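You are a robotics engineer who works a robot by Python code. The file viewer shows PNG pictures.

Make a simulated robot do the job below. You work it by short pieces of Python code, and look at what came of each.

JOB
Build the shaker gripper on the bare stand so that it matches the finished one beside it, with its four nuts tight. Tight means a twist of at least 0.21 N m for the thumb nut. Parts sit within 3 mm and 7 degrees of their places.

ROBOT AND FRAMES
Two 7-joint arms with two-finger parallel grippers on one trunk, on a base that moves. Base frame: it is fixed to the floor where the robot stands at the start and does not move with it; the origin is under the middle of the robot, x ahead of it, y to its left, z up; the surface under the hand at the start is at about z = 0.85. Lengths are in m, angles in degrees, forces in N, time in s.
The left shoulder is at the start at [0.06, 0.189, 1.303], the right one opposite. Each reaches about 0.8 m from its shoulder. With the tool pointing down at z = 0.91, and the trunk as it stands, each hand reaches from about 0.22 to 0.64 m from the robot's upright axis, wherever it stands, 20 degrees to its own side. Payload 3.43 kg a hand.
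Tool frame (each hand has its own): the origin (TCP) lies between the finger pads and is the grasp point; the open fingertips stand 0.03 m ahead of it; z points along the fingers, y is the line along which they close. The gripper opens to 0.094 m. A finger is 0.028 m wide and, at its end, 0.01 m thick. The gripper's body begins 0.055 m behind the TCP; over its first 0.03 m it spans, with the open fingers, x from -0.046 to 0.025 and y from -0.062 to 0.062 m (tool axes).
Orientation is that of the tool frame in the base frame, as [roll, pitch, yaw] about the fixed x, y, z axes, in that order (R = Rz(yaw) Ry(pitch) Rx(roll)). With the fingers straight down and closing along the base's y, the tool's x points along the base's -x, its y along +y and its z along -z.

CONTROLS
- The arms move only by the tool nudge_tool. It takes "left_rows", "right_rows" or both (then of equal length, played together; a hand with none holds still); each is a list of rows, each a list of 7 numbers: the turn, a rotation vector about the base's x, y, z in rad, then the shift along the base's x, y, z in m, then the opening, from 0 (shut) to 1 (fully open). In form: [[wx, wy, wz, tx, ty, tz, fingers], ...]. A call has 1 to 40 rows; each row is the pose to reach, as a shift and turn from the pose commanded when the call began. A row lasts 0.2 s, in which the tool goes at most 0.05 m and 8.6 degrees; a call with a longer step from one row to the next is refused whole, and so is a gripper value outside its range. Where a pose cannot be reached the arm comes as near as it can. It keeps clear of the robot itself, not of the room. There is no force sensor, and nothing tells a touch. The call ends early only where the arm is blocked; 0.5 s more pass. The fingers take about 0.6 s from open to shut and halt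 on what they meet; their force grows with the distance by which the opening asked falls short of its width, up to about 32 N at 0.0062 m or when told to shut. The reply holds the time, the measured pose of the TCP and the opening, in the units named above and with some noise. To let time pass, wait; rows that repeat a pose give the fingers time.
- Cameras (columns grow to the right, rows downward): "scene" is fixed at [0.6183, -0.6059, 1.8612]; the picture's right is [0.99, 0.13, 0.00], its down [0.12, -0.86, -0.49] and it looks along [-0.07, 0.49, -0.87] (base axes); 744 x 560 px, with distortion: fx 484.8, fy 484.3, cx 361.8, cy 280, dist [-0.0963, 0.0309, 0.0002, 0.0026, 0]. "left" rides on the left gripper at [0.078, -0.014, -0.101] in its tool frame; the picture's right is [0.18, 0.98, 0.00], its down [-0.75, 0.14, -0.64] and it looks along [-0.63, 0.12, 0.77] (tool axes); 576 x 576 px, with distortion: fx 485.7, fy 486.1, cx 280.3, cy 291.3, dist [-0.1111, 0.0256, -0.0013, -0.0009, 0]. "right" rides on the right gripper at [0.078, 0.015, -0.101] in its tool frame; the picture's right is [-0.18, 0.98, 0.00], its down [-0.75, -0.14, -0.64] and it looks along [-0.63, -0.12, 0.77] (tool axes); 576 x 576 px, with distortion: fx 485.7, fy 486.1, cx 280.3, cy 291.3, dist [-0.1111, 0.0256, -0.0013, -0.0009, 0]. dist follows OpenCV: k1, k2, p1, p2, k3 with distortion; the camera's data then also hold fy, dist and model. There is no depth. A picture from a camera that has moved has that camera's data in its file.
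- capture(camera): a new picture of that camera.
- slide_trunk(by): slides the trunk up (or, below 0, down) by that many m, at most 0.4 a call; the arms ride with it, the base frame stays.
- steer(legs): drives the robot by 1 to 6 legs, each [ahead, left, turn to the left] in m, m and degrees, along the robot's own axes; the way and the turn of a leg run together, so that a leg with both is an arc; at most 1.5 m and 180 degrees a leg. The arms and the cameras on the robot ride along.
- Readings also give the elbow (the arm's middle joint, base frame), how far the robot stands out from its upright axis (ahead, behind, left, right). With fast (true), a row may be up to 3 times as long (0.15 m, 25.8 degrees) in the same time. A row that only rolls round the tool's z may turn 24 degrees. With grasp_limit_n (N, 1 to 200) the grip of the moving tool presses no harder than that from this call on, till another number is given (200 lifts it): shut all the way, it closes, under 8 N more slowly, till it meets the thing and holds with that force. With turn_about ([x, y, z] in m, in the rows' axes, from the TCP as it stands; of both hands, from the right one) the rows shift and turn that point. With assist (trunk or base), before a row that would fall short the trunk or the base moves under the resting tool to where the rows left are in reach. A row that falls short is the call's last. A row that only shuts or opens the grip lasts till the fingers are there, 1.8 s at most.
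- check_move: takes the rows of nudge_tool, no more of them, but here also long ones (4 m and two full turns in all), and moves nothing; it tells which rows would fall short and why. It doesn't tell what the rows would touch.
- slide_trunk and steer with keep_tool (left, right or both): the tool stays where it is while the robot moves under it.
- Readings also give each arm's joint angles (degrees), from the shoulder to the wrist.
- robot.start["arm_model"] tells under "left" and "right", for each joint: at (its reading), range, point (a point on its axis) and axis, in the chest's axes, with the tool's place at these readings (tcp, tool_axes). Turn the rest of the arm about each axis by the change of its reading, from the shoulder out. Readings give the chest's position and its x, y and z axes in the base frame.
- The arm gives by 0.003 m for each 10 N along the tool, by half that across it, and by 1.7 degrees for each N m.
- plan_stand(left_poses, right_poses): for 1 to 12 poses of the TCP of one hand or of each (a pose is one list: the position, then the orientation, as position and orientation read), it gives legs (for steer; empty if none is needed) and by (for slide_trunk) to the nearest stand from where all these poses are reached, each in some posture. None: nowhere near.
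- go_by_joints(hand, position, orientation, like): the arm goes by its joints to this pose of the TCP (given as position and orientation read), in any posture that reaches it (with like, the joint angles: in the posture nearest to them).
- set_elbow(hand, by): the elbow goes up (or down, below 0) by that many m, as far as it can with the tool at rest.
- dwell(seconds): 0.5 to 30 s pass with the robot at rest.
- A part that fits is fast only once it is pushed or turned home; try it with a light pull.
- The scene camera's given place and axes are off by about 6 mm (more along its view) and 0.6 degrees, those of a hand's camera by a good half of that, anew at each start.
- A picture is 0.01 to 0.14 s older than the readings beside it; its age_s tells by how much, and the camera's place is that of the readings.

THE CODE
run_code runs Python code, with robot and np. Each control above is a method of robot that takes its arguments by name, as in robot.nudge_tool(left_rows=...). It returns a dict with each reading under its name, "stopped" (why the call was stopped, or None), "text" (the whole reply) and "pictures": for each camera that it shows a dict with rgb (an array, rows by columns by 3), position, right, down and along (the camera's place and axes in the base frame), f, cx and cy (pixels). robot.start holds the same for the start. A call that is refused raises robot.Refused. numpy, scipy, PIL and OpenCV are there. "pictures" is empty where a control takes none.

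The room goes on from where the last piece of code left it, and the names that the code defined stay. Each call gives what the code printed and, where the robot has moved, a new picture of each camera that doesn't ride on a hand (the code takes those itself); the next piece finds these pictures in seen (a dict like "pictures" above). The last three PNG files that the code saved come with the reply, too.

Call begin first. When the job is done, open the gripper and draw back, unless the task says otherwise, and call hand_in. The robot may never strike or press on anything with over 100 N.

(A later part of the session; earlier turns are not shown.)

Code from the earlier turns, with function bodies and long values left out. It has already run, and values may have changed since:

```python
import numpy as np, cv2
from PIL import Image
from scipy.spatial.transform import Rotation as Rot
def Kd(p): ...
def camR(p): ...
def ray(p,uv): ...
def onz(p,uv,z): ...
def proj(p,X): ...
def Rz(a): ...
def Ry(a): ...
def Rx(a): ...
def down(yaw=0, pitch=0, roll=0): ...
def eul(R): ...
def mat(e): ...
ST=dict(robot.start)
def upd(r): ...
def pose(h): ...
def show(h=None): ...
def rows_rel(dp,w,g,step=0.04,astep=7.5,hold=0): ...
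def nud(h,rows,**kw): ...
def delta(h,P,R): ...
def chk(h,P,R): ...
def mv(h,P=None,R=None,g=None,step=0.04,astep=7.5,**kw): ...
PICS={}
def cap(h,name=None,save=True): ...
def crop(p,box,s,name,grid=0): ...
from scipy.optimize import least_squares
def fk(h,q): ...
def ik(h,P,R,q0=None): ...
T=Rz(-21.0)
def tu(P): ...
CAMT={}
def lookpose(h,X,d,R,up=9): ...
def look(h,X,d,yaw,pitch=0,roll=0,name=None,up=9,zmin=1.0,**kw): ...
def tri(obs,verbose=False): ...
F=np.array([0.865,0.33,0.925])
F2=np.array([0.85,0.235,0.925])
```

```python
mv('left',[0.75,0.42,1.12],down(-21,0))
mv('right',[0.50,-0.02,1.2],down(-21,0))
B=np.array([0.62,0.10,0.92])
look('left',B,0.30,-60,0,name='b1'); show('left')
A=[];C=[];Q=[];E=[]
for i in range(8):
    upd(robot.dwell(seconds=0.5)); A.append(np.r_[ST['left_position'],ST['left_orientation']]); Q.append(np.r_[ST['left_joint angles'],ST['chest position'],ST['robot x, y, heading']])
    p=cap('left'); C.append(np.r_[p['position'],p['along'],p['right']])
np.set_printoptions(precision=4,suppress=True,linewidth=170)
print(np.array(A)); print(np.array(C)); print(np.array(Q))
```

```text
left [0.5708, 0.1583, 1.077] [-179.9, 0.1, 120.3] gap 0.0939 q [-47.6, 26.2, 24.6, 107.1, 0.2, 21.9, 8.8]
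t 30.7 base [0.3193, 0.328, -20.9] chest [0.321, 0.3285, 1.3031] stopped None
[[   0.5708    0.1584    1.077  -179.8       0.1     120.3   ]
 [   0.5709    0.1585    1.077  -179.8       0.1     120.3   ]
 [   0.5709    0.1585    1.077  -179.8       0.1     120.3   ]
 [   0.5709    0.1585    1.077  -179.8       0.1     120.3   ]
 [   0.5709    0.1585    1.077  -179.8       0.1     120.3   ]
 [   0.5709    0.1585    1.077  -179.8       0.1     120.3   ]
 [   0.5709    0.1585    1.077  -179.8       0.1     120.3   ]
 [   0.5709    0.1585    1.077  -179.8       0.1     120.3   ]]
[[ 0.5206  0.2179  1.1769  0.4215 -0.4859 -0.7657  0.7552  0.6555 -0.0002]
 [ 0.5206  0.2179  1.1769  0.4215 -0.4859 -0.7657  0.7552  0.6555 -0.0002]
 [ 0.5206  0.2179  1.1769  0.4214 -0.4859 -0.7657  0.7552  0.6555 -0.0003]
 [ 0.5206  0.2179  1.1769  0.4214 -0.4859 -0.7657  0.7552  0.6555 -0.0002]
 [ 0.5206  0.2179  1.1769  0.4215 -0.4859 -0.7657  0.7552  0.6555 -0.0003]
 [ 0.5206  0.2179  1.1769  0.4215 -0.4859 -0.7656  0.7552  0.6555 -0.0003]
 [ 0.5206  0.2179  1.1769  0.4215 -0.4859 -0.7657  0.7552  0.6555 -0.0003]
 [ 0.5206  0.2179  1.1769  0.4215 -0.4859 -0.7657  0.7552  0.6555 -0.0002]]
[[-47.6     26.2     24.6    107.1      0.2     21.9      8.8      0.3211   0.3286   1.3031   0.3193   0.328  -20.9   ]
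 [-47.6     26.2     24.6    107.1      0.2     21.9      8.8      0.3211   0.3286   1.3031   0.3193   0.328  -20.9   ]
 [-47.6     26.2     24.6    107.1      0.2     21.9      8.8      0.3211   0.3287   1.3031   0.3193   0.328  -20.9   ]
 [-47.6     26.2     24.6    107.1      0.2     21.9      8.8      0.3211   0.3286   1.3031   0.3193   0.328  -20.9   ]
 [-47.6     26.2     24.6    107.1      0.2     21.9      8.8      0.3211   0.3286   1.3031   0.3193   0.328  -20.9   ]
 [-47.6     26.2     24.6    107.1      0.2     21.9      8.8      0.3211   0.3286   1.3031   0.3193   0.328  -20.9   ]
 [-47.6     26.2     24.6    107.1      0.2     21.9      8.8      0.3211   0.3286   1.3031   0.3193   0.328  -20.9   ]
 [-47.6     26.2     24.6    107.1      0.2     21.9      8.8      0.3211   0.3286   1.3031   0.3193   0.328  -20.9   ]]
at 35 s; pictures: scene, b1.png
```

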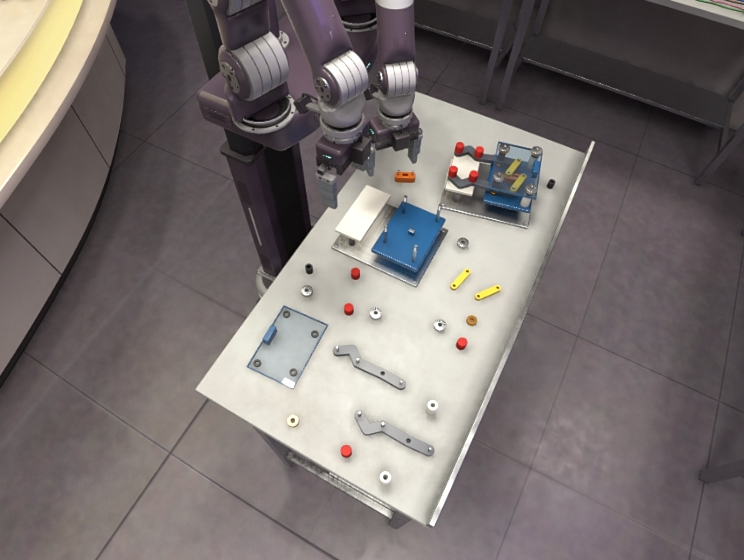

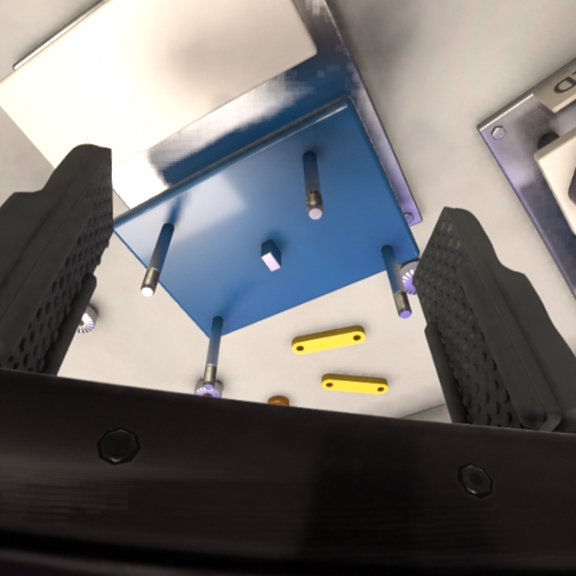

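```python
for n,p in PICS.items():
    c=p['tR'].T@(p['position']-p['tp']); Rc=p['tR'].T@camR(p)
    print(n,(c*1000).round(2),np.degrees(Rot.from_matrix(Rc@CAMT['left'][1].T).as_rotvec()).round(2))
crop('b1',(100,90,440,410),3.5,'s')
```

```text
u1 [  78.93  -14.38 -100.66] [ 0.  0. -0.]
f1 [  76.78  -13.14 -101.15] [-0.07  0.05  0.06]
f2 [ 76.59 -13.87 -99.54] [-0.07  0.18  0.04]
f3 [ 76.63 -13.85 -99.45] [0.02 0.04 0.23]
f4 [ 78.79 -12.82 -99.85] [-0.02  0.03  0.13]
f5 [ 79.29 -13.94 -98.22] [-0.17  0.16 -0.02]
b1 [  76.52  -13.5  -100.01] [-0.17  0.07  0.07]
at 35 s; pictures: s.png
```

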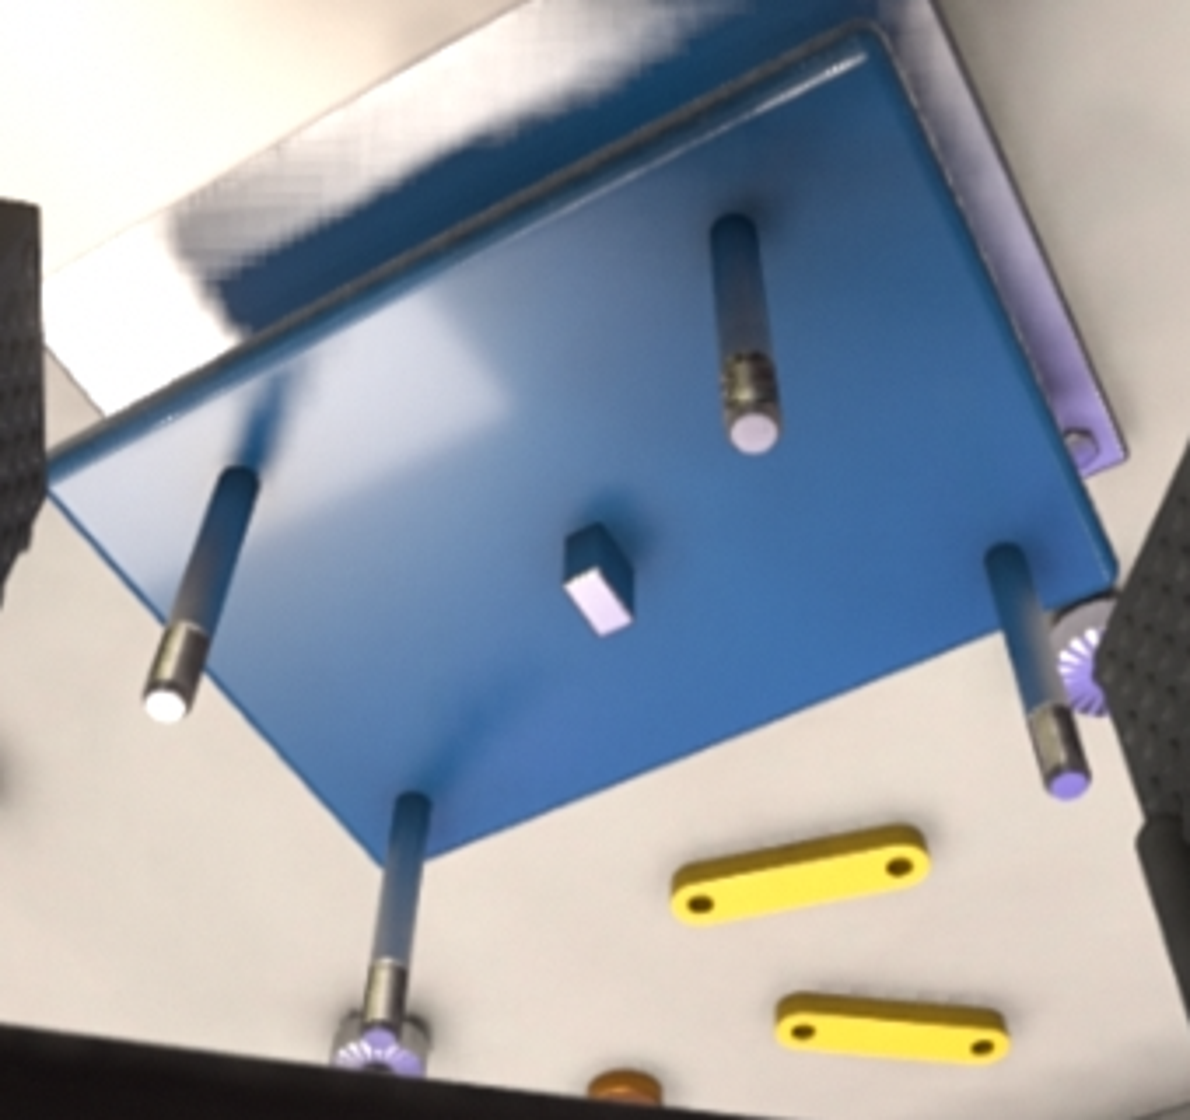

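```python
def W(u,v,z): return T@np.array([u,v,z])
def basepos(): 
    b=ST['robot x, y, heading']; return tu([b[0],b[1],0])[:2],b[2]
def gobase(u,v,hd=-21):
    b=ST['robot x, y, heading']; d=Rz(-b[2])@(W(u,v,0)-np.array([b[0],b[1],0]))
    r=upd(robot.steer(legs=[[float(d[0]),float(d[1]),0.0]])); print('base',basepos(),r['stopped'])
mv('left',W(0.50,0.70,1.15),down(-21,0))
gobase(0.24,0.33)
B=np.array([0.68,0.06,0.90])
i=0
for yaw,pit,d in[(-21,0,0.32),(20,0,0.32),(65,0,0.32),(100,-10,0.32),(-60,0,0.32),(-105,0,0.32)]:
    p=look('right',B,d,yaw,pit,zmin=1.02)
    if p is not None: PICS['c%d'%i]=p; i+=1; print(ST['right_joint angles'])
def sheet(names,name,cols=3,h=400):
    ims=[PICS[n]['rgb'][:h] if isinstance(n,str) else n for n in names]
    while len(ims)%cols: ims.append(np.zeros_like(ims[0]))
    Image.fromarray(np.vstack([np.hstack(ims[k:k+cols]) for k in range(0,len(ims),cols)])).save(name+'.png')
sheet(['c%d'%k for k in range(i)],'s')
```

```text
base (array([0.2414, 0.3359]), -20.7) None
[-36.8, 19.2, 28.2, 119.8, 0.1, 12.9, 36.7]
[-24.4, 16.1, 30.3, 123.9, 1.9, 9.7, -18.4]
[-13.6, 20.0, 28.0, 117.3, -0.2, 14.3, -72.2]
[-22.9, 23.0, 25.7, 109.6, -26.2, 22.7, -73.5]
[-40.2, 20.5, 33.5, 103.5, -0.5, 22.9, 79.5]
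[-36.3, 29.4, 28.7, 91.7, 0.7, 30.1, 120.0]
at 56 s; pictures: scene, s.png
```

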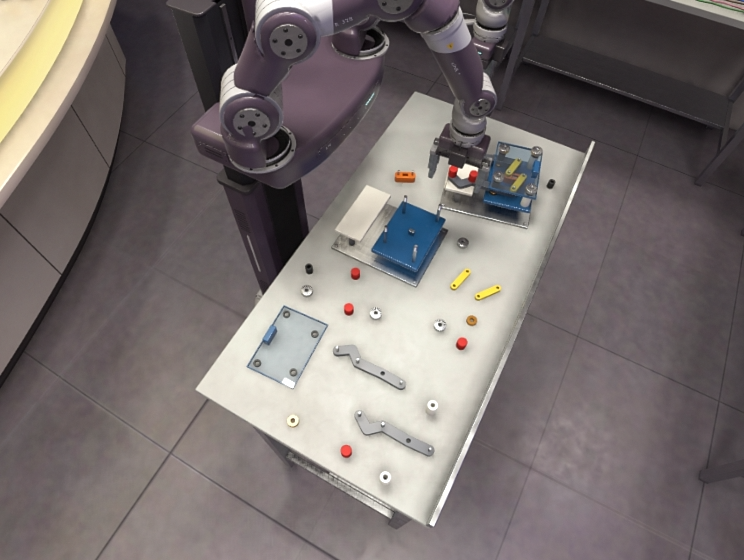

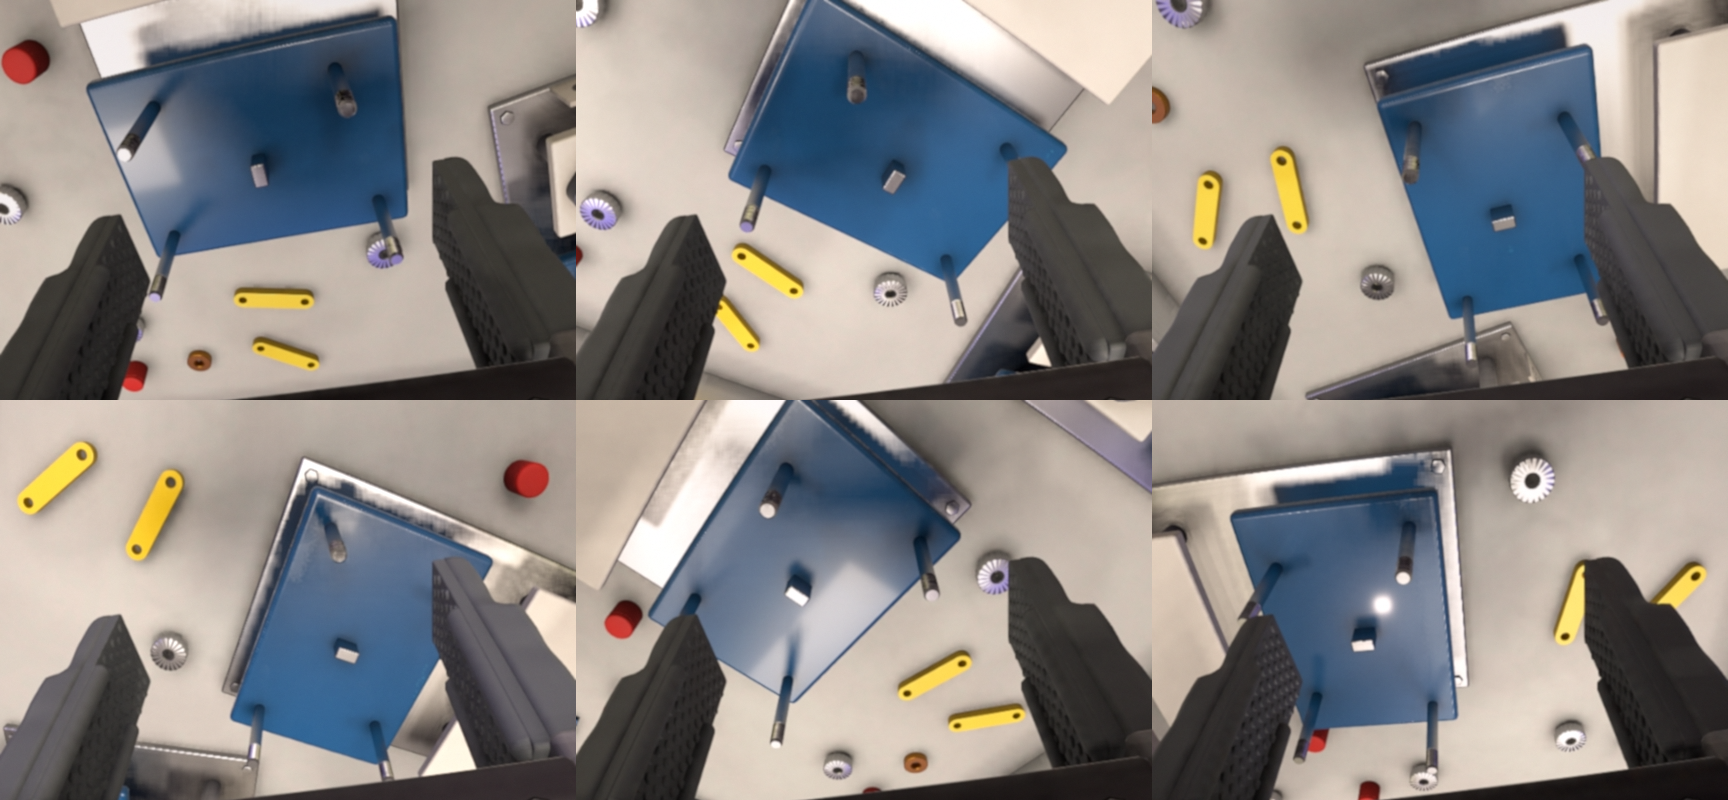

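```python
L=np.array([0.80,-0.02,0.856])
for yaw,pit,rol,d,up in[(-60,0,0,0.27,12),(-21,0,0,0.26,20),(-21,20,0,0.33,5),(-21,0,15,0.28,12),(15,-12,0,0.25,8),(50,10,-10,0.30,18),(90,0,0,0.27,10),(125,5,0,0.27,20),(70,25,0,0.38,12),(-80,15,0,0.32,12),(-120,0,0,0.28,15)]:
    p=look('right',L,d,yaw,pit,rol,up=up,zmin=0.96) if lookpose('right',L,d,down(yaw,pit,rol),up)[2]>0.965 else None
    if p is not None: PICS['c%d'%i]=p; print(i,ST['right_position'],ST['right_joint angles']); i+=1
sheet(['c%d'%k for k in range(6,i)],'s',cols=4)
```

```text
6 [0.7841, 0.027, 0.9959] [-20.7, 48.9, 26.0, 74.3, -0.4, 30.5, 60.3]
7 [0.7917, -0.0149, 0.9995] [-15.4, 50.5, 24.4, 71.7, 0.6, 33.8, 14.7]
8 [0.6762, 0.0477, 0.9847] [-31.9, -4.7, 96.9, 68.4, -94.5, 11.2, 119.7]
9 [0.7243, -0.0211, 0.9954] [-6.4, 55.4, 7.3, 101.9, -137.9, -21.4, 150.3]
[ 0.77  -0.018  0.977] right hand would fall short: row 3, 4, 5, 6 (row 3: joint 5 at its end (1 is at the shoulder); short by 0.005 m and 4.0 degrees; another posture of the arm reaches the last pose; with assist the robot looks for a place from which the rows are in reach)
10 [0.7303, -0.0426, 1.0223] [-8.8, 30.9, 39.7, 92.1, -133.8, -5.7, 73.4]
[ 0.79  -0.075  0.99 ] right hand would fall short: row 4, 5, 6 (row 4: joint 5 at its end (1 is at the shoulder); short by 0.014 m and 7.0 degrees; another posture of the arm reaches the last pose; with assist the robot looks for a place from which the rows are in reach)
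[ 0.813 -0.043  1.008] right hand would fall short: row 7, 8, 9, 10 (row 7: joint 5 at its end (1 is at the shoulder); short by 0.006 m and 6.0 degrees; another posture of the arm reaches the last pose; with assist the robot looks for a place from which the rows are in reach)
11 [0.7191, -0.1892, 1.0263] [19.0, 47.5, 32.7, 64.3, -148.2, -49.0, 46.0]
12 [0.7928, 0.0935, 1.0165] [-35.5, 59.5, 7.3, 82.1, -26.7, 35.3, 116.7]
13 [0.8266, 0.0106, 1.0103] [-18.9, 64.1, 4.9, 74.3, -0.1, 36.5, 117.9]
at 79 s; pictures: scene
```

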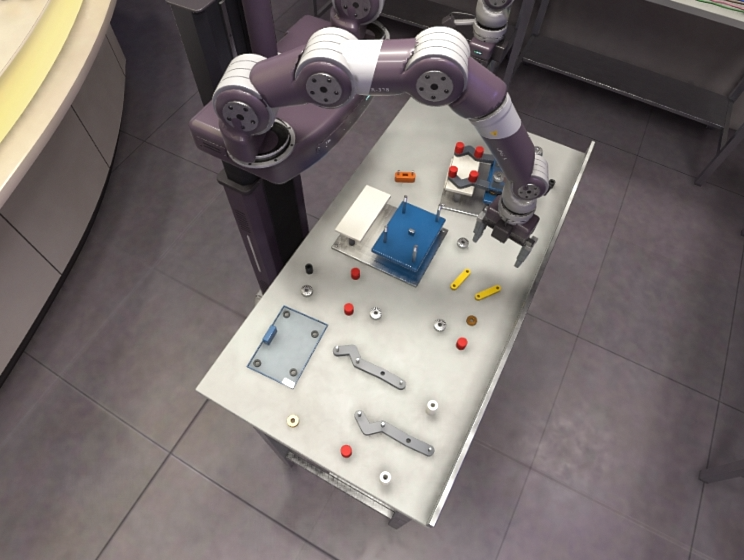

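```python
from scipy import ndimage as ndi
def holes(p):
    a=p['rgb'].astype(float); y=np.minimum(a[...,0],a[...,1]*1.15)-a[...,2]
    m=(y>110)&(a[...,1]>0.68*a[...,0])&(a[...,0]>170)
    lab,n=ndi.label(m); out=[]
    for k in range(1,n+1):
        c=lab==k
        if c.sum()<150: continue
        f=ndi.binary_fill_holes(c); hl,hn=ndi.label(f&~c); top=np.percentile(y[c],60)
        for j in range(1,hn+1):
            hm=hl==j
            if hm.sum()<10: continue
            lo=np.percentile(y[hm],50); d=ndi.binary_dilation(hm,iterations=1)&f
            w=np.clip((top*0.9-y)/(top*0.9-max(lo,0.45*top)),0,1)*d
            yy,xx=np.nonzero(w); out.append(np.array([(xx*w[yy,xx]).sum(),(yy*w[yy,xx]).sum()])/w.sum())
    return out
H0=np.array([onz(PICS['c3'],uv,0.856) for uv in[(81,54),(28,102),(172,82),(137,150)]]); print(H0)
def getobs(names):
    obs=[]
    for n in names:
        for uv in holes(PICS[n]):
            d=np.linalg.norm(proj(PICS[n],H0)-uv,axis=1)
            if d.min()<18: obs.append((n,int(d.argmin()),uv))
    return obs
CN=['c%d'%k for k in range(i)]
OB=getobs(CN); print(len(OB),[(n,sum(o[0]==n for o in OB)) for n in CN])
sheet(['c%d'%k for k in range(6,12)],'s',cols=3)
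```

```text
[[ 0.8122 -0.0379  0.856 ]
 [ 0.8568 -0.0085  0.856 ]
 [ 0.7525 -0.018   0.856 ]
 [ 0.7829  0.0275  0.856 ]]
52 [('c0', 4), ('c1', 3), ('c2', 4), ('c3', 4), ('c4', 4), ('c5', 2), ('c6', 3), ('c7', 4), ('c8', 4), ('c9', 4), ('c10', 4), ('c11', 4), ('c12', 4), ('c13', 4)]
at 79 s; pictures: s.png
```

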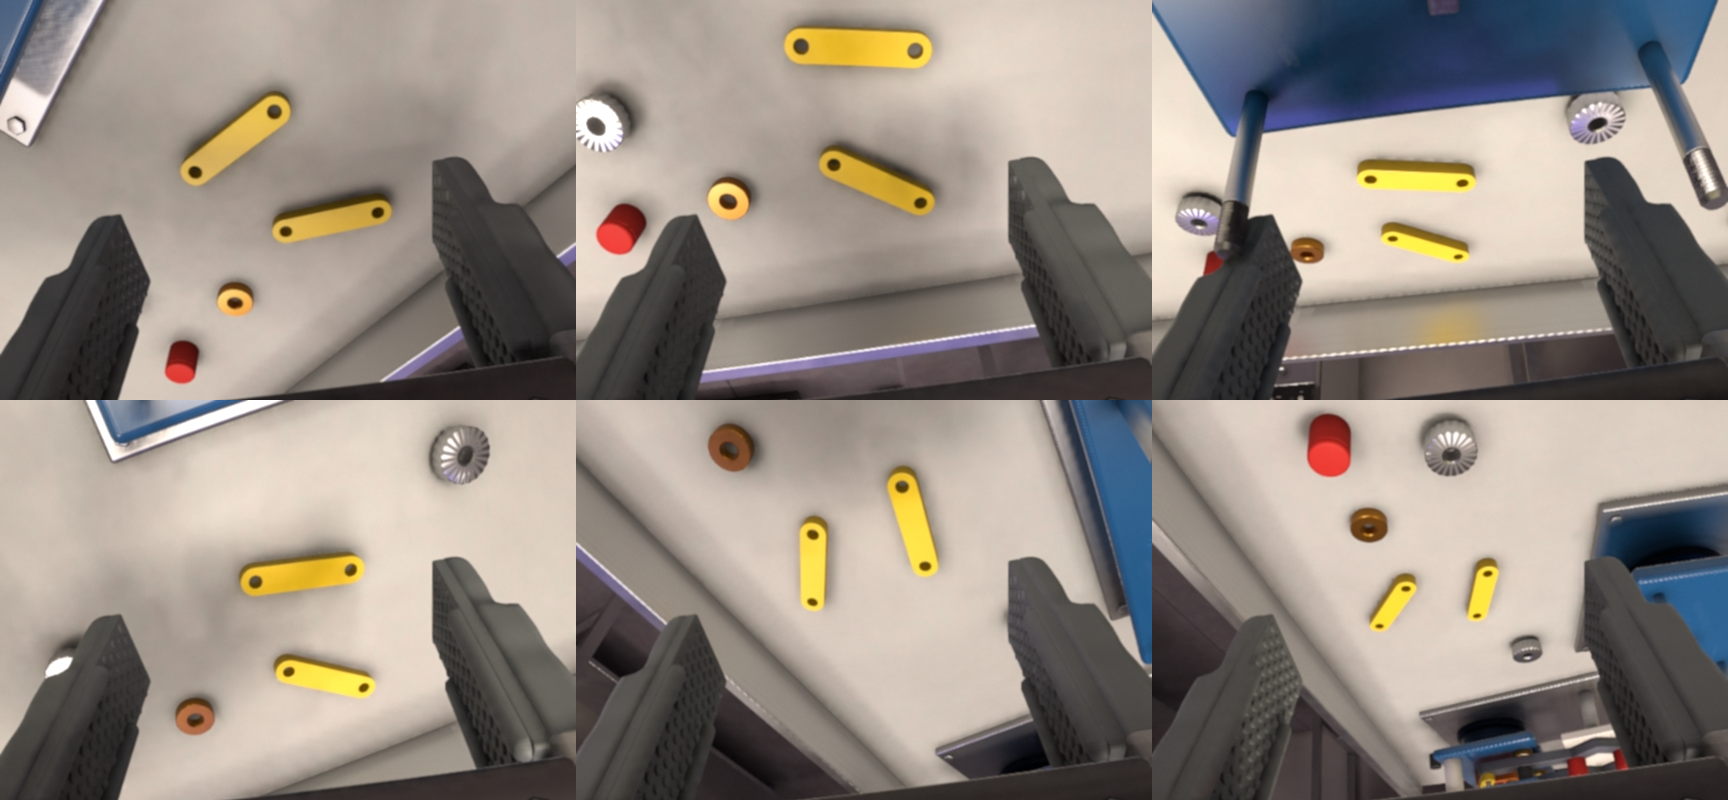

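```python
NOM={}
def _nom(c,al,ri):
    al=np.array(al,float);al/=np.linalg.norm(al);ri=np.array(ri,float);ri-=al*(ri@al);ri/=np.linalg.norm(ri)
    return np.array(c),np.stack([ri,np.cross(al,ri),al],1)
for h in('left','right'):
    ps=[p for p in PICS.values() if p['cam']==h]
    c=np.mean([p['tR'].T@(p['position']-p['tp']) for p in ps],0); Rm=Rot.from_matrix([p['tR'].T@camR(p) for p in ps]).mean().as_matrix()
    NOM[h]=(c,Rm); print(h,c,Rm.T, np.std([p['tR'].T@(p['position']-p['tp']) for p in ps],0))
def campose(p,x,mode):
    c,Rc=NOM[p['cam']]
    if mode=='cam': P,R=np.array(p['position']),camR(p); R=Rot.from_matrix(R).as_matrix()
    else: P,R=p['tp']+p['tR']@c,p['tR']@Rc
    return P+R@x[:3], R@Rot.from_rotvec(x[3:6]).as_matrix()
def pj(p,P,R,X):
    K,d=Kd(p); c=(np.reshape(X,(-1,3))-P)@R
    return cv2.projectPoints(c,np.zeros(3),np.zeros(3),K,d)[0].reshape(-1,2)
for mode in('cam','tcp'):
    def f(x):
        X=x[6:].reshape(-1,3); r=[]
        for n,k,uv in OB:
            P,R=campose(PICS[n],x,mode); r.append(pj(PICS[n],P,R,X[k])[0]-uv)
        return np.concatenate(r)
    s=least_squares(f,np.r_[np.zeros(6),H0.ravel()],x_scale=1e-3)
    print(mode,'rms',np.sqrt(np.mean(s.fun**2)),s.x[:3]*1000,np.degrees(s.x[3:6])); print(s.x[6:].reshape(-1,3))
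    r=s.fun.reshape(-1,2)
    print([(n,r[[o[0]==n for o in OB]].mean(0).round(1).tolist()) for n in CN])
```

```text
left [ 0.0776 -0.0136 -0.0998] [[ 0.1847  0.9828 -0.0003]
 [-0.7537  0.1415 -0.6419]
 [-0.6308  0.1187  0.7668]] [0.0012 0.0005 0.0009]
right [ 0.0777  0.0142 -0.1002] [[-0.1842  0.9829  0.0006]
 [-0.7537 -0.1409 -0.642 ]
 [-0.6309 -0.1187  0.7667]] [0.0009 0.0006 0.0007]
cam rms 0.7687301009521719 [ 1.6768  0.3873 -3.4246] [ 0.4977 -0.1799 -0.1797]
[[ 0.8123 -0.0412  0.8571]
 [ 0.8574 -0.0118  0.8571]
 [ 0.7534 -0.0216  0.8574]
 [ 0.7832  0.0234  0.8573]]
[('c0', [0.1, 0.9]), ('c1', [1.2, -1.1]), ('c2', [-0.8, -0.6]), ('c3', [0.5, 0.8]), ('c4', [-0.7, -0.9]), ('c5', [0.5, -0.2]), ('c6', [-0.6, -0.8]), ('c7', [0.3, -0.6]), ('c8', [-1.1, 0.5]), ('c9', [0.7, 1.1]), ('c10', [-0.0, -0.6]), ('c11', [-0.7, 0.4]), ('c12', [1.6, 0.1]), ('c13', [-0.6, 0.5])]
tcp rms 0.9760897263263041 [ 1.3813 -0.7402 -2.2702] [ 0.1592 -0.2073  0.0865]
[[ 0.8111 -0.041   0.8597]
 [ 0.856  -0.0119  0.8598]
 [ 0.7532 -0.0213  0.8599]
 [ 0.7828  0.0232  0.8597]]
[('c0', [2.0, 0.2]), ('c1', [-0.4, -1.8]), ('c2', [-0.9, -0.2]), ('c3', [-1.0, 0.7]), ('c4', [-1.4, 1.5]), ('c5', [0.1, 0.1]), ('c6', [0.0, 0.7]), ('c7', [-0.2, 0.4]), ('c8', [1.6, -1.5]), ('c9', [-0.6, -1.5]), ('c10', [-0.2, 0.4]), ('c11', [0.7, -0.4]), ('c12', [0.3, 1.5]), ('c13', [0.0, -0.3])]
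at 79 s; pictures: none, as the robot has not moved
```

```python
look('right',L,0.26,-21,0,up=14,zmin=0.97)
XH=np.array([[0.8123,-0.0412,0.8571],[0.8574,-0.0118,0.8571],[0.7534,-0.0216,0.8574],[0.7832,0.0234,0.8573]])
xc=np.r_[0.00168,0.00039,-0.00342,np.radians([0.4977,-0.18,-0.18])]
cum=np.zeros(3); out=[]
p0=cap('right'); P0,R0=campose(p0,xc,'cam')
def himg(p):
    hs=holes(p); pr=pj(p,P0,R0,XH); return np.array([min(hs,key=lambda u:np.linalg.norm(u-q)) for q in pr])
h0=himg(p0)
def ftr(p):
    h=himg(p); s=least_squares(lambda t:((pj(p,P0+t,R0,XH)-pj(p,P0,R0,XH))-(h-h0)).ravel(),np.zeros(3),x_scale=1e-3); return s.x
for d in[(0,0,0),(1,0,0),(1,0,0),(-1,0,0),(-1,0,0),(0,1,0),(0,1,0),(0,-2,0),(0,0,2),(0,0,-2),(0.3,0,0),(0.3,0,0),(-.6,0,0),(0,0,10),(0,0,-10)]:
    d=np.array(d)/1000; cum+=d
    nud('right',[[0,0,0,*d,1.0]]); p=cap('right')
    print((cum*1000).round(1),'tcp',((p['tp']-p0['tp'])*1000).round(1),'cam',((p['position']-p0['position'])*1000).round(1),'img',(ftr(p)*1000).round(2),ST['right_orientation'],ST['time'])
```

```text
[0. 0. 0.] tcp [-0.1  0.   0. ] cam [0. 0. 0.] img [-0.02 -0.    0.06] [-180.0, -0.3, 158.5] 83.8
[1. 0. 0.] tcp [ 0.6 -0.8 -1. ] cam [ 0.   0.9 -1.6] img [ 0.06  0.04 -0.45] [-179.9, -0.3, 158.5] 84.3
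[2. 0. 0.] tcp [ 2.2 -0.4 -0.5] cam [ 1.8  0.4 -0.9] img [ 1.07  0.21 -0.88] [-180.0, -0.3, 158.5] 84.8
[1. 0. 0.] tcp [ 0.1  0.1 -1.2] cam [ 0.   0.3 -0.1] img [0.8  0.35 0.34] [-180.0, -0.3, 158.5] 85.4
[0. 0. 0.] tcp [-0.4 -0.8  0.3] cam [-1.3  0.1 -0.8] img [-0.65  0.33  0.34] [-180.0, -0.3, 158.5] 85.9
[0. 1. 0.] tcp [ 0.1  1.7 -1.7] cam [-1.6  2.8 -1.9] img [-1.09  0.96 -0.09] [-179.9, -0.3, 158.5] 86.3
[0. 2. 0.] tcp [0.2 3.6 0.2] cam [-1.4  3.1 -0.6] img [-0.97  2.17 -0.35] [-179.9, -0.3, 158.5] 86.8
[0. 0. 0.] tcp [-0.7  0.4 -0.8] cam [-0.4  1.6 -0.9] img [-0.63  1.19 -0.07] [-180.0, -0.3, 158.5] 87.3
[0. 0. 2.] tcp [0.6 0.2 1. ] cam [-0.8  0.7  1.4] img [-0.33  0.85  1.24] [-180.0, -0.3, 158.5] 87.9
[0. 0. 0.] tcp [-0.5  0.8 -0.5] cam [-1.5  1.1 -1.3] img [-0.18  0.96  0.45] [-179.9, -0.3, 158.5] 88.4
[0.3 0.  0. ] tcp [ 0.3  0.6 -0.3] cam [-1.4  0.1  0. ] img [-0.99  0.57 -0.17] [-180.0, -0.3, 158.5] 88.8
[0.6 0.  0. ] tcp [ 0.3  0.6 -0.3] cam [-1.4  0.1  0. ] img [-0.71 -0.04 -0.01] [-180.0, -0.3, 158.5] 89.1
[0. 0. 0.] tcp [ 0.3  0.6 -0.3] cam [-1.4  0.2  0. ] img [-0.74  0.    0.04] [-180.0, -0.3, 158.5] 89.4
[ 0.  0. 10.] tcp [-1.1  0.4  9.7] cam [-2.4  0.2  8.9] img [-1.18 -0.01 10.04] [-180.0, -0.2, 158.5] 90.1
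[0. 0. 0.] tcp [-0.3  0.8 -2.1] cam [-1.5  0.8 -0.5] img [-0.91  0.19 -0.45] [-179.9, -0.3, 158.5] 90.7
at 91 s; pictures: scene
```

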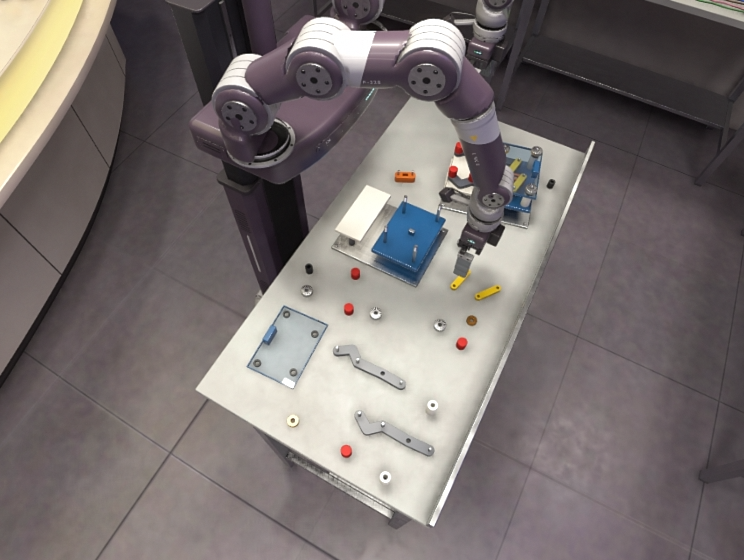

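```python
cum=np.zeros(3)
for d in[(0,0,0),(1,0,0),(1,0,0),(1,0,0),(-1,0,0),(-1,0,0),(-1,0,0),(0,1,0),(0,1,0),(0,-1,0),(0,-1,0),(0,0,-5),(0,0,-5),(0,0,10),(0,0,-10),(0,0,10),(0.3,0,0),(0.3,0,0),(0.3,0,0),(0.3,0,0),(0,0,0),(0,0,0)]:
    d=np.array(d)/1000; cum+=d
    nud('right',[[0,0,0,*d,1.0]]); a=ftr(cap('right')); upd(robot.dwell(seconds=0.5)); p=cap('right'); b=ftr(p); upd(robot.dwell(seconds=1.0)); c=ftr(cap('right'))
    print((cum*1000).round(1),'err now',((a-cum)*1000).round(2),'0.5s',((b-cum)*1000).round(2),'1.5s',((c-cum)*1000).round(2))
```

```text
[0. 0. 0.] err now [-0.77  0.24 -0.61] 0.5s [-0.62  0.21 -0.58] 1.5s [-0.68  0.24 -0.52]
[1. 0. 0.] err now [-1.7   0.24 -0.53] 0.5s [-0.38  0.49 -0.27] 1.5s [-0.47  0.49 -0.4 ]
[2. 0. 0.] err now [-1.45  0.5  -0.41] 0.5s [-1.46  0.48 -0.4 ] 1.5s [-1.45  0.49 -0.35]
[3. 0. 0.] err now [-1.61  0.6  -0.28] 0.5s [-1.28  0.8  -0.3 ] 1.5s [-1.21  0.76 -0.33]
[2. 0. 0.] err now [-0.54  0.74 -0.26] 0.5s [-1.    0.71 -0.2 ] 1.5s [-1.01  0.72 -0.2 ]
[1. 0. 0.] err now [-0.4   0.71 -0.06] 0.5s [-0.79  0.67  0.02] 1.5s [-0.82  0.68  0.05]
[0. 0. 0.] err now [-0.24  0.69  0.11] 0.5s [-0.62  0.67  0.23] 1.5s [-0.64  0.66  0.25]
[0. 1. 0.] err now [-1.24  0.19  0.32] 0.5s [-1.6   0.63  0.4 ] 1.5s [-1.6   0.63  0.4 ]
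[0. 2. 0.] err now [-1.25  0.61 -0.15] 0.5s [-1.07  0.42 -0.11] 1.5s [-1.1   0.43 -0.12]
[0. 1. 0.] err now [-0.97  1.15 -0.4 ] 0.5s [-0.8   0.58 -0.9 ] 1.5s [-0.81  0.58 -0.91]
[0. 0. 0.] err now [-0.68  1.2  -0.79] 0.5s [-0.47  0.69 -0.74] 1.5s [-0.46  0.68 -0.71]
[ 0.  0. -5.] err now [-1.3   0.68 -0.86] 0.5s [-0.98  0.85 -0.77] 1.5s [-0.85  0.81 -0.81]
[  0.   0. -10.] err now [-0.6  -0.02  1.  ] 0.5s [-0.63 -0.06  0.38] 1.5s [-0.59 -0.08  0.34]
[0. 0. 0.] err now [-0.46  0.84 -0.04] 0.5s [-0.27  0.19  0.33] 1.5s [-0.25  0.17  0.28]
[  0.   0. -10.] err now [0.01 0.21 0.62] 0.5s [-0.28  0.45  0.15] 1.5s [-0.17  0.42  0.13]
[0. 0. 0.] err now [-1.3   1.1   0.04] 0.5s [-1.16  1.2   0.25] 1.5s [-1.11  1.13  0.2 ]
[0.3 0.  0. ] err now [-1.41  1.12  0.22] 0.5s [-1.41  1.12  0.16] 1.5s [-1.41  1.12  0.14]
[0.6 0.  0. ] err now [-1.74  1.14  0.2 ] 0.5s [-1.46  1.24  0.28] 1.5s [-1.49  1.23  0.19]
[0.9 0.  0. ] err now [-1.14  0.98 -0.12] 0.5s [-0.41  0.46 -0.72] 1.5s [-0.43  0.47 -0.62]
[1.2 0.  0. ] err now [-0.69  0.46 -0.71] 0.5s [-0.73  0.47 -0.64] 1.5s [-0.7   0.46 -0.73]
[1.2 0.  0. ] err now [-0.69  0.45 -0.73] 0.5s [-0.69  0.44 -0.78] 1.5s [-0.71  0.46 -0.74]
[1.2 0.  0. ] err now [-0.71  0.45 -0.68] 0.5s [-0.72  0.44 -0.77] 1.5s [-0.68  0.45 -0.77]
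at 134 s; pictures: scene
```

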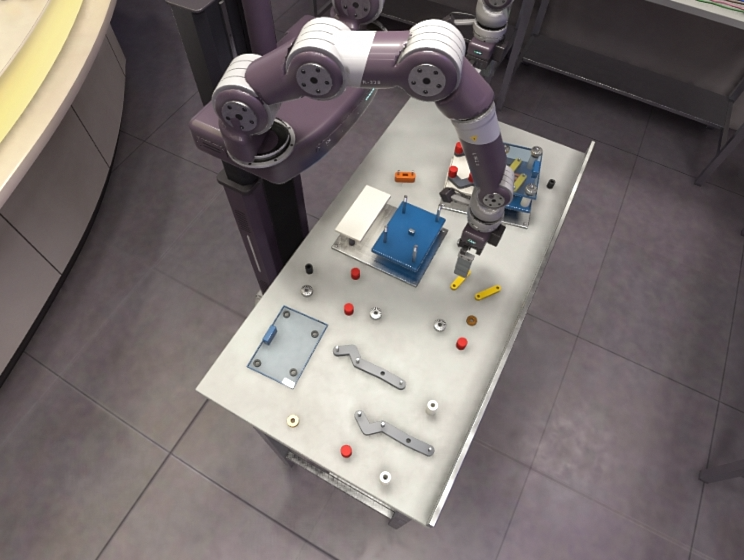

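```python
def grip(h,g,**kw):
    return nud(h,[[0,0,0,0,0,0,g]],**kw)
ns=[]
for g in(1.0,0.6,0.4,0.22,0.14,0.0):
    grip('right',g); upd(robot.dwell(seconds=0.5)); n='g%d'%(g*100); p=cap('right',n,save=False); p['gap']=ST['right_finger_gap']; ns.append(n); print(g,p['gap'],ST['right_position'])
grip('right',1.0)
sheet(ns,'s',h=440)
```

```text
1.0 0.0942 [0.7697, -0.0012, 0.9914]
0.6 0.0559 [0.77, -0.0011, 0.9916]
0.4 0.0376 [0.7702, -0.0009, 0.9917]
0.22 0.0212 [0.7697, -0.0008, 0.9919]
0.14 0.0129 [0.7702, -0.0005, 0.9911]
0.0 0.0 [0.7696, -0.0013, 0.9902]
at 142 s; pictures: scene, s.png
```

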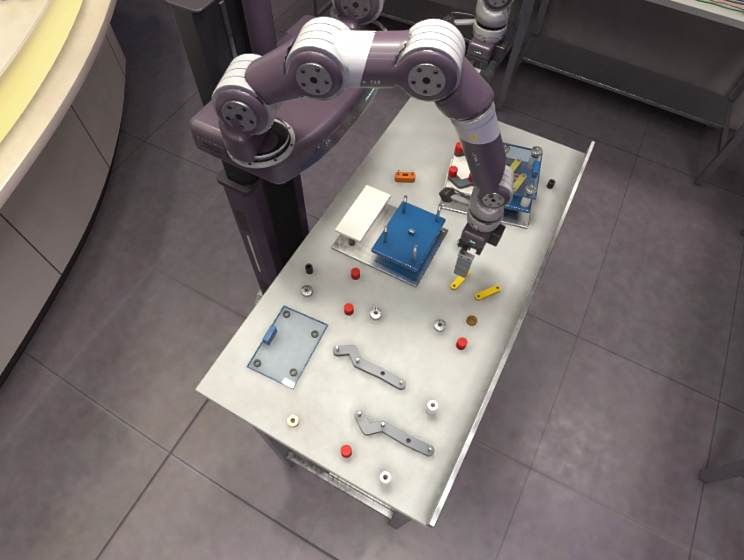

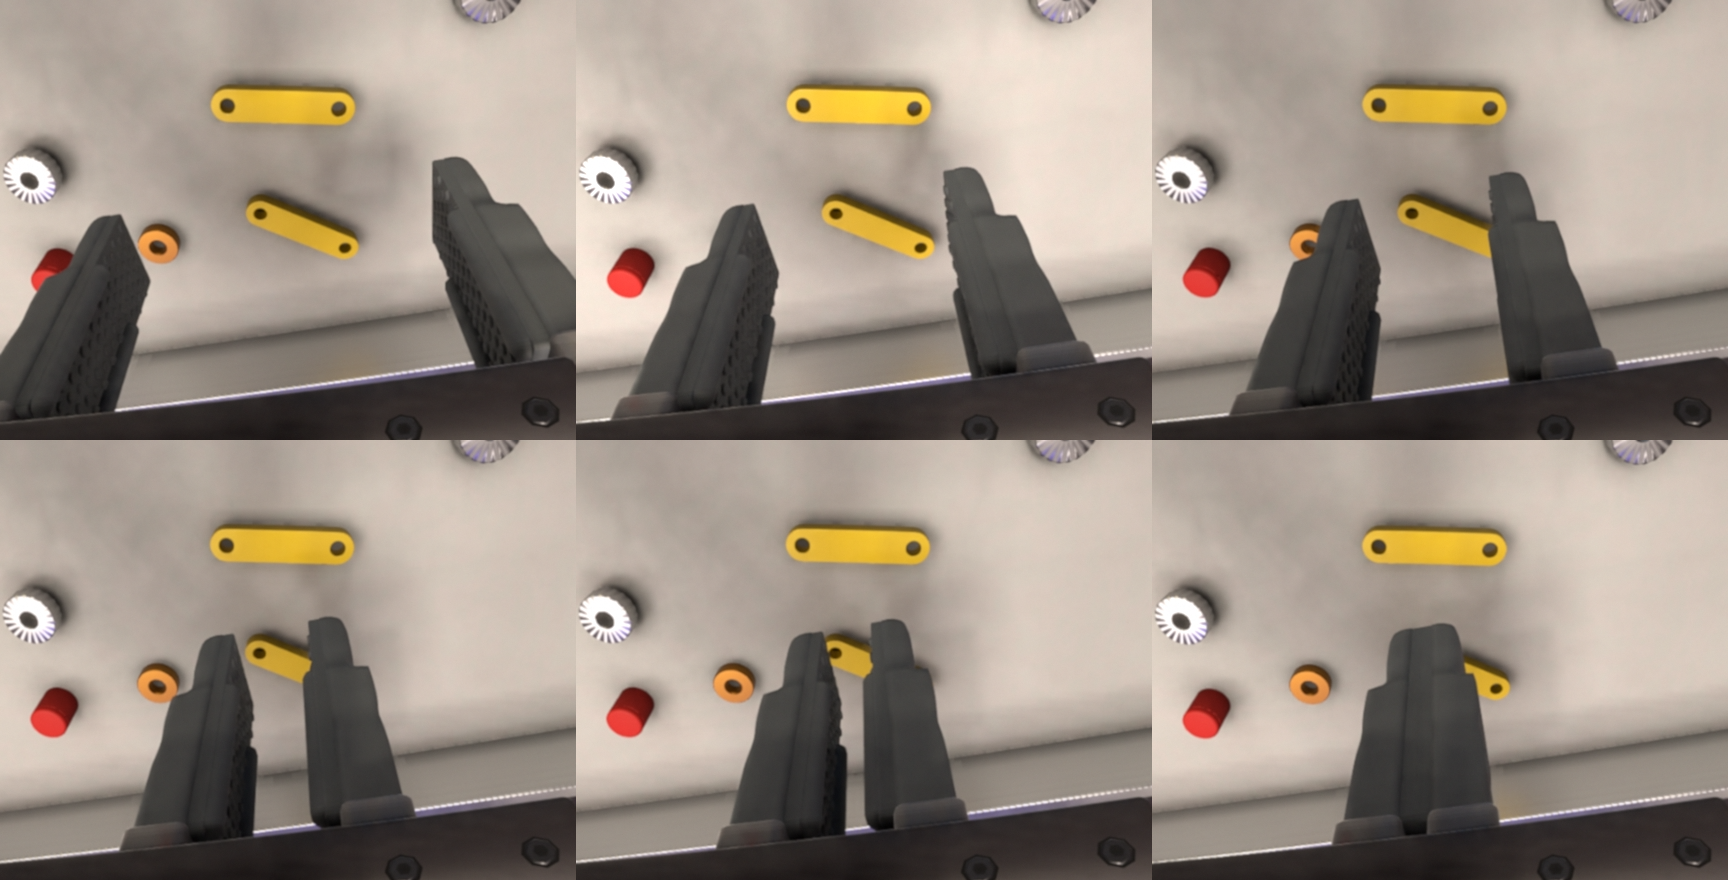

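```python
OBST={'fin':((0.83,0.285),-8.5,(0.125,0.105),0.978),'stand':((0.595,0.09),-21,(0.12,0.10),0.975),'table':(W(0.61,0.295,0)[:2],-21,(0.29,0.56),0.895),'lip':(W(0.89,0.295,0)[:2],-21,(0.02,0.56),0.92)}
def gpts(gap):
    P=[(x,s*(gap/2+y),z) for x in(-.015,0,.015) for s in(-1,1) for y,z in((0,.03),(.01,.03),(0,0),(.018,0.008),(.02,-.025))]
    P+=[(0,y,0.03) for y in np.linspace(-gap/2,gap/2,5)]
    P+=[(x,y,z) for x in(-.05,-.01,.03) for y in(-.065,0,.065) for z in(-.055,-.085)]
    P+=[(x,y,z) for x in(.055,.105) for y in(-.04,.04) for z in(-.08,-.13)]
    return np.array(P)
def clear(h,P,R,extra=0.0,margin=0.008):
    p0,R0=pose(h); dp,w=delta(h,P,R); G=gpts(ST[h+'_finger_gap']); G[G[:,2]>0.02,2]+=extra; bad=set()
    for t in np.linspace(0.03,1,34):
        X=p0+dp*t+G@(Rot.from_rotvec(w*t).as_matrix()@R0).T
        for k,(c,a,hs,top) in OBST.items():
            l=(X[:,:2]-np.array(c))@Rz(a)[:2,:2]
            if ((abs(l)<np.array(hs)+margin).all(1)&(X[:,2]<top+margin)).any(): bad.add(k)
    return bad
def look(h,X,d,yaw,pitch=0,roll=0,name=None,up=9,save=False,**kw):
    R=down(yaw,pitch,roll); P=lookpose(h,X,d,R,up)
    b=clear(h,P,R)
    if b: print('not clear',b,P.round(3)); return None
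    t=chk(h,P,R)['text']
    if 'every row' not in t: print(P.round(3),t[:160]); return None
    mv(h,P,R); upd(robot.dwell(seconds=0.5)); p=cap(h,name,save=save); p['gap']=ST[h+'_finger_gap']; return p
for yaw,pit,rol,d,up in[(20,0,0,0.24,12),(60,0,0,0.24,5),(100,0,0,0.24,18),(135,0,0,0.25,10),(90,35,0,0.3,10),(40,10,15,0.3,10),(0,0,0,0.4,10)]:
    p=look('right',L,d,yaw,pit,rol,up=up,name='c%d'%i)
    if p is not None: print(i,ST['right_position'],ST['right_joint angles']); CN.append('c%d'%i); i+=1
mv('right',W(0.58,-0.05,1.12),down(-21)); show()
```

```text
14 [0.7664, -0.025, 0.9687] [-13.6, 59.4, 14.6, 82.9, 0.8, 23.0, -28.0]
15 [0.7613, -0.0676, 0.9528] [-8.4, 62.1, 15.0, 80.1, 0.5, 22.9, -73.0]
16 [0.7993, -0.0261, 0.978] [-14.2, 62.5, 12.0, 75.3, -0.3, 29.9, -106.5]
17 [0.8266, -0.0595, 0.9736] [-10.7, 69.6, 8.1, 65.0, 0.4, 37.5, -145.7]
[ 0.787 -0.169  0.947] right hand would fall short: row 4, 5, 6, 7 (row 4: joint 6 at its end (1 is at the shoulder); short by 0.004 m and 2.0 degrees; another posture of the arm reac
18 [0.7456, -0.1045, 0.9992] [4.0, 59.7, 12.7, 77.6, 22.6, 41.8, -84.8]
19 [0.6802, 0.0029, 1.1033] [-16.9, 30.0, 14.7, 113.2, -0.4, 22.3, -3.7]
left [0.743, 0.3708, 1.1483] [179.7, 0.0, 158.8] gap 0.0939 q [18.7, 0.1, 38.1, 115.9, -0.6, 25.8, -18.3]
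right [0.524, -0.2553, 1.1178] [179.8, 0.3, 159.0] gap 0.0937 q [34.9, 26.3, 15.9, 114.3, 0.6, 23.4, -35.4]
t 158.3 base [0.3423, 0.2277, -21.0] chest [0.3445, 0.2259, 1.3207] stopped None
at 158 s; pictures: scene
```

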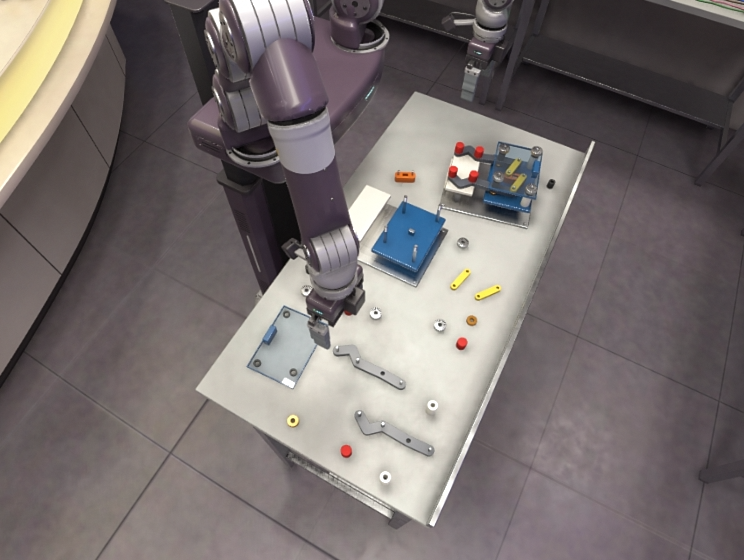

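```python
mv('left',W(0.62,0.42,1.10),down(-21))
LN=[]; j=0
for yaw,pit,rol,d,up in[(-21,0,0,0.33,12),(-60,0,0,0.29,15),(-100,0,0,0.26,10),(-140,0,0,0.26,18),(-110,25,0,0.33,10),(-70,15,10,0.36,5),(-30,0,0,0.27,15),(15,0,0,0.26,10),(55,0,0,0.26,15),(95,0,0,0.27,10),(10,15,0,0.36,12),(-21,0,-12,0.36,12)]:
    p=look('left',L,d,yaw,pit,rol,up=up,name='l%d'%j)
    if p is not None: print(j,ST['left_position'],ST['left_joint angles']); LN.append('l%d'%j); j+=1
OB=getobs(CN+LN+['g100','g60','g40','g22']); print(len(OB),[(n,sum(o[0]==n for o in OB)) for n in CN[14:]+LN])
```

```text
0 [0.7265, -0.0072, 1.0456] [-35.2, 45.0, 27.8, 70.1, 0.0, 36.9, 35.5]
1 [0.7728, 0.0115, 1.0185] [-29.2, 51.9, 26.2, 64.3, 0.6, 38.0, -10.4]
2 [0.8005, 0.0292, 0.9807] [-25.4, 58.2, 26.0, 60.2, 0.4, 35.3, -53.9]
3 [0.8098, -0.0046, 0.9955] [-27.5, 63.3, 20.4, 53.0, -0.1, 43.4, -91.6]
4 [0.838, 0.1298, 0.9902] [-2.0, 47.9, 39.0, 65.6, 46.9, 35.5, -128.3]
not clear {'stand'} [0.689 0.119 1.005]
5 [0.7649, -0.0115, 0.9987] [-31.8, 64.4, 8.2, 71.5, -0.5, 35.9, 23.5]
6 [0.7569, -0.0415, 0.9818] [-34.6, 70.5, 6.6, 63.9, -0.3, 38.8, 70.4]
7 [0.7876, -0.0461, 0.9893] [-31.9, 74.5, 3.7, 56.6, 0.3, 45.0, 107.6]
[ 0.815 -0.073  0.989] left hand would fall short: row 5 (row 5: joint 6 at its end (1 is at the shoulder); short by 0.009 m and 8.0 degrees; no clear posture reaches the last pose fr
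not clear {'stand'} [ 0.665 -0.061  1.043]
8 [0.7285, 0.0385, 1.0722] [-26.5, 37.4, 22.8, 91.8, 26.6, 24.9, 2.6]
125 [('c14', 4), ('c15', 4), ('c16', 4), ('c17', 4), ('c18', 4), ('c19', 4), ('l0', 4), ('l1', 4), ('l2', 4), ('l3', 3), ('l4', 4), ('l5', 4), ('l6', 4), ('l7', 4), ('l8', 4)]
at 183 s; pictures: scene
```

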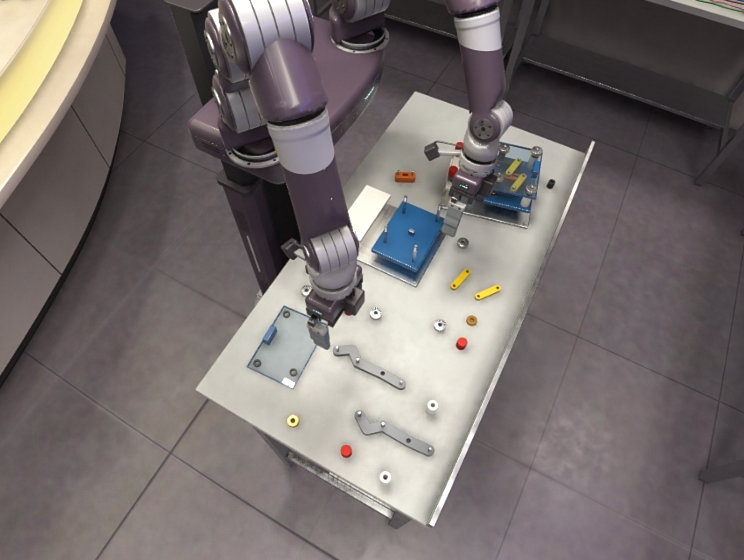

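```python
for h in('left','right'):
    ps=[p for p in PICS.values() if p['cam']==h]
    cs=np.array([p['tR'].T@(p['position']-p['tp']) for p in ps]); Rs=Rot.from_matrix([p['tR'].T@camR(p) for p in ps])
    NOM[h]=(cs.mean(0),Rs.mean().as_matrix()); print(h,len(ps),cs.mean(0),cs.std(0),np.degrees((Rs*Rs.mean().inv()).as_rotvec().std(0)))
def fused(p):
    c,Rc=NOM[p['cam']]
    R1=p['tR']; R2=Rot.from_matrix(camR(p)).as_matrix()@Rc.T
    R=Rot.from_matrix([R1,R2]).mean().as_matrix()
    return 0.5*(p['tp']+np.array(p['position'])-R@c),R
VN=sorted(set(o[0] for o in OB)); FU={n:fused(PICS[n]) for n in VN}
def mount(h,x): 
    c,Rc=NOM[h]; return c+x[:3],Rc@Rot.from_rotvec(x[3:6]).as_matrix()
byv={n:([o[1] for o in OB if o[0]==n],np.array([o[2] for o in OB if o[0]==n])) for n in VN}
def f(x):
    X=x[12:24].reshape(-1,3); r=[]; pr=[]
    M={'left':mount('left',x[:6]),'right':mount('right',x[6:12])}
    for a,n in enumerate(VN):
        d=x[24+6*a:30+6*a]; P,R=FU[n]; P=P+d[:3]; R=Rot.from_rotvec(d[3:]).as_matrix()@R
        c,Rc=M[PICS[n]['cam']]; r.append((pj(PICS[n],P+R@c,R@Rc,X[byv[n][0]])-byv[n][1]).ravel()/0.2)
        pr.append(np.r_[d[:3]/0.0004,d[3:]/np.radians(0.06)])
    return np.concatenate(r+pr+[x[:3]/.003,x[3:6]/.006,x[6:9]/.003,x[9:12]/.006])
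s=least_squares(f,np.r_[np.zeros(12),XH.ravel(),np.zeros(6*len(VN))],x_scale=1e-3,max_nfev=15)
nr=2*len(OB); print('px rms',s.fun[:nr].std()*0.2,'pose',s.fun[nr:-12].reshape(-1,6).std(0))
sd=np.sqrt(np.diag(np.linalg.inv(s.jac.T@s.jac)))
for k,h in enumerate(('left','right')):
    x=s.x[6*k:6*k+6]; print(h,x[:3]*1000,np.degrees(x[3:]),'sd',sd[6*k:6*k+3]*1000,np.degrees(sd[6*k+3:6*k+6]))
MT={'left':mount('left',s.x[:6]),'right':mount('right',s.x[6:12])}
XH=s.x[12:24].reshape(-1,3); print(XH,sd[12:15],np.linalg.norm(XH[0]-XH[1]),np.linalg.norm(XH[2]-XH[3]))
def drawfing(p,gap,box,sc):
    im=np.array(crop(p,box,sc,None)); c,Rc=MT[p['cam']]
    for sgn in(-1,1):
        X=np.array([(x,sgn*(gap/2+y),z) for x,y,z in[(.014,0,.03),(-.014,0,.03),(-.014,0,0),(.014,0,0),(.014,0,.03),(.014,.01,.03)]])
        uv=(pj(p,c,Rc,X)+0.5-box[:2])*sc-0.5
        cv2.polylines(im,[uv.round().astype(np.int32)],False,(255,0,0),1)
    return im
Image.fromarray(np.vstack([drawfing(PICS['c19'],0.0942,np.array([50,120,530,330]),2.5),drawfing(PICS['l8'],0.0939,np.array([50,120,530,330]),2.5)])).save('s.png')
```

```text
left 16 [ 0.0773 -0.0136 -0.1   ] [0.0011 0.0006 0.0008] [0.054  0.0898 0.0805]
right 26 [ 0.0775  0.0141 -0.0999] [0.001  0.0007 0.0009] [0.0726 0.0787 0.0749]
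px rms 0.07463926524759945 pose [0.903  0.9819 0.6155 0.38   0.5024 0.3512]
left [-3.2703  0.8663  6.9138] [-0.      0.2122 -0.2183] sd [0.4077 0.4752 0.7363] [0.0894 0.0952 0.075 ]
right [ 2.1502  1.2235 -0.2968] [ 0.2387 -0.0592 -0.0673] sd [0.2862 0.2893 0.7037] [0.0494 0.0559 0.0634]
[[ 0.8117 -0.0406  0.8577]
 [ 0.8565 -0.0113  0.8577]
 [ 0.7535 -0.021   0.8577]
 [ 0.7829  0.0236  0.8576]] [0.0001 0.0001 0.0005] 0.0534800751982622 0.053481679417577775
at 183 s; pictures: s.png
```

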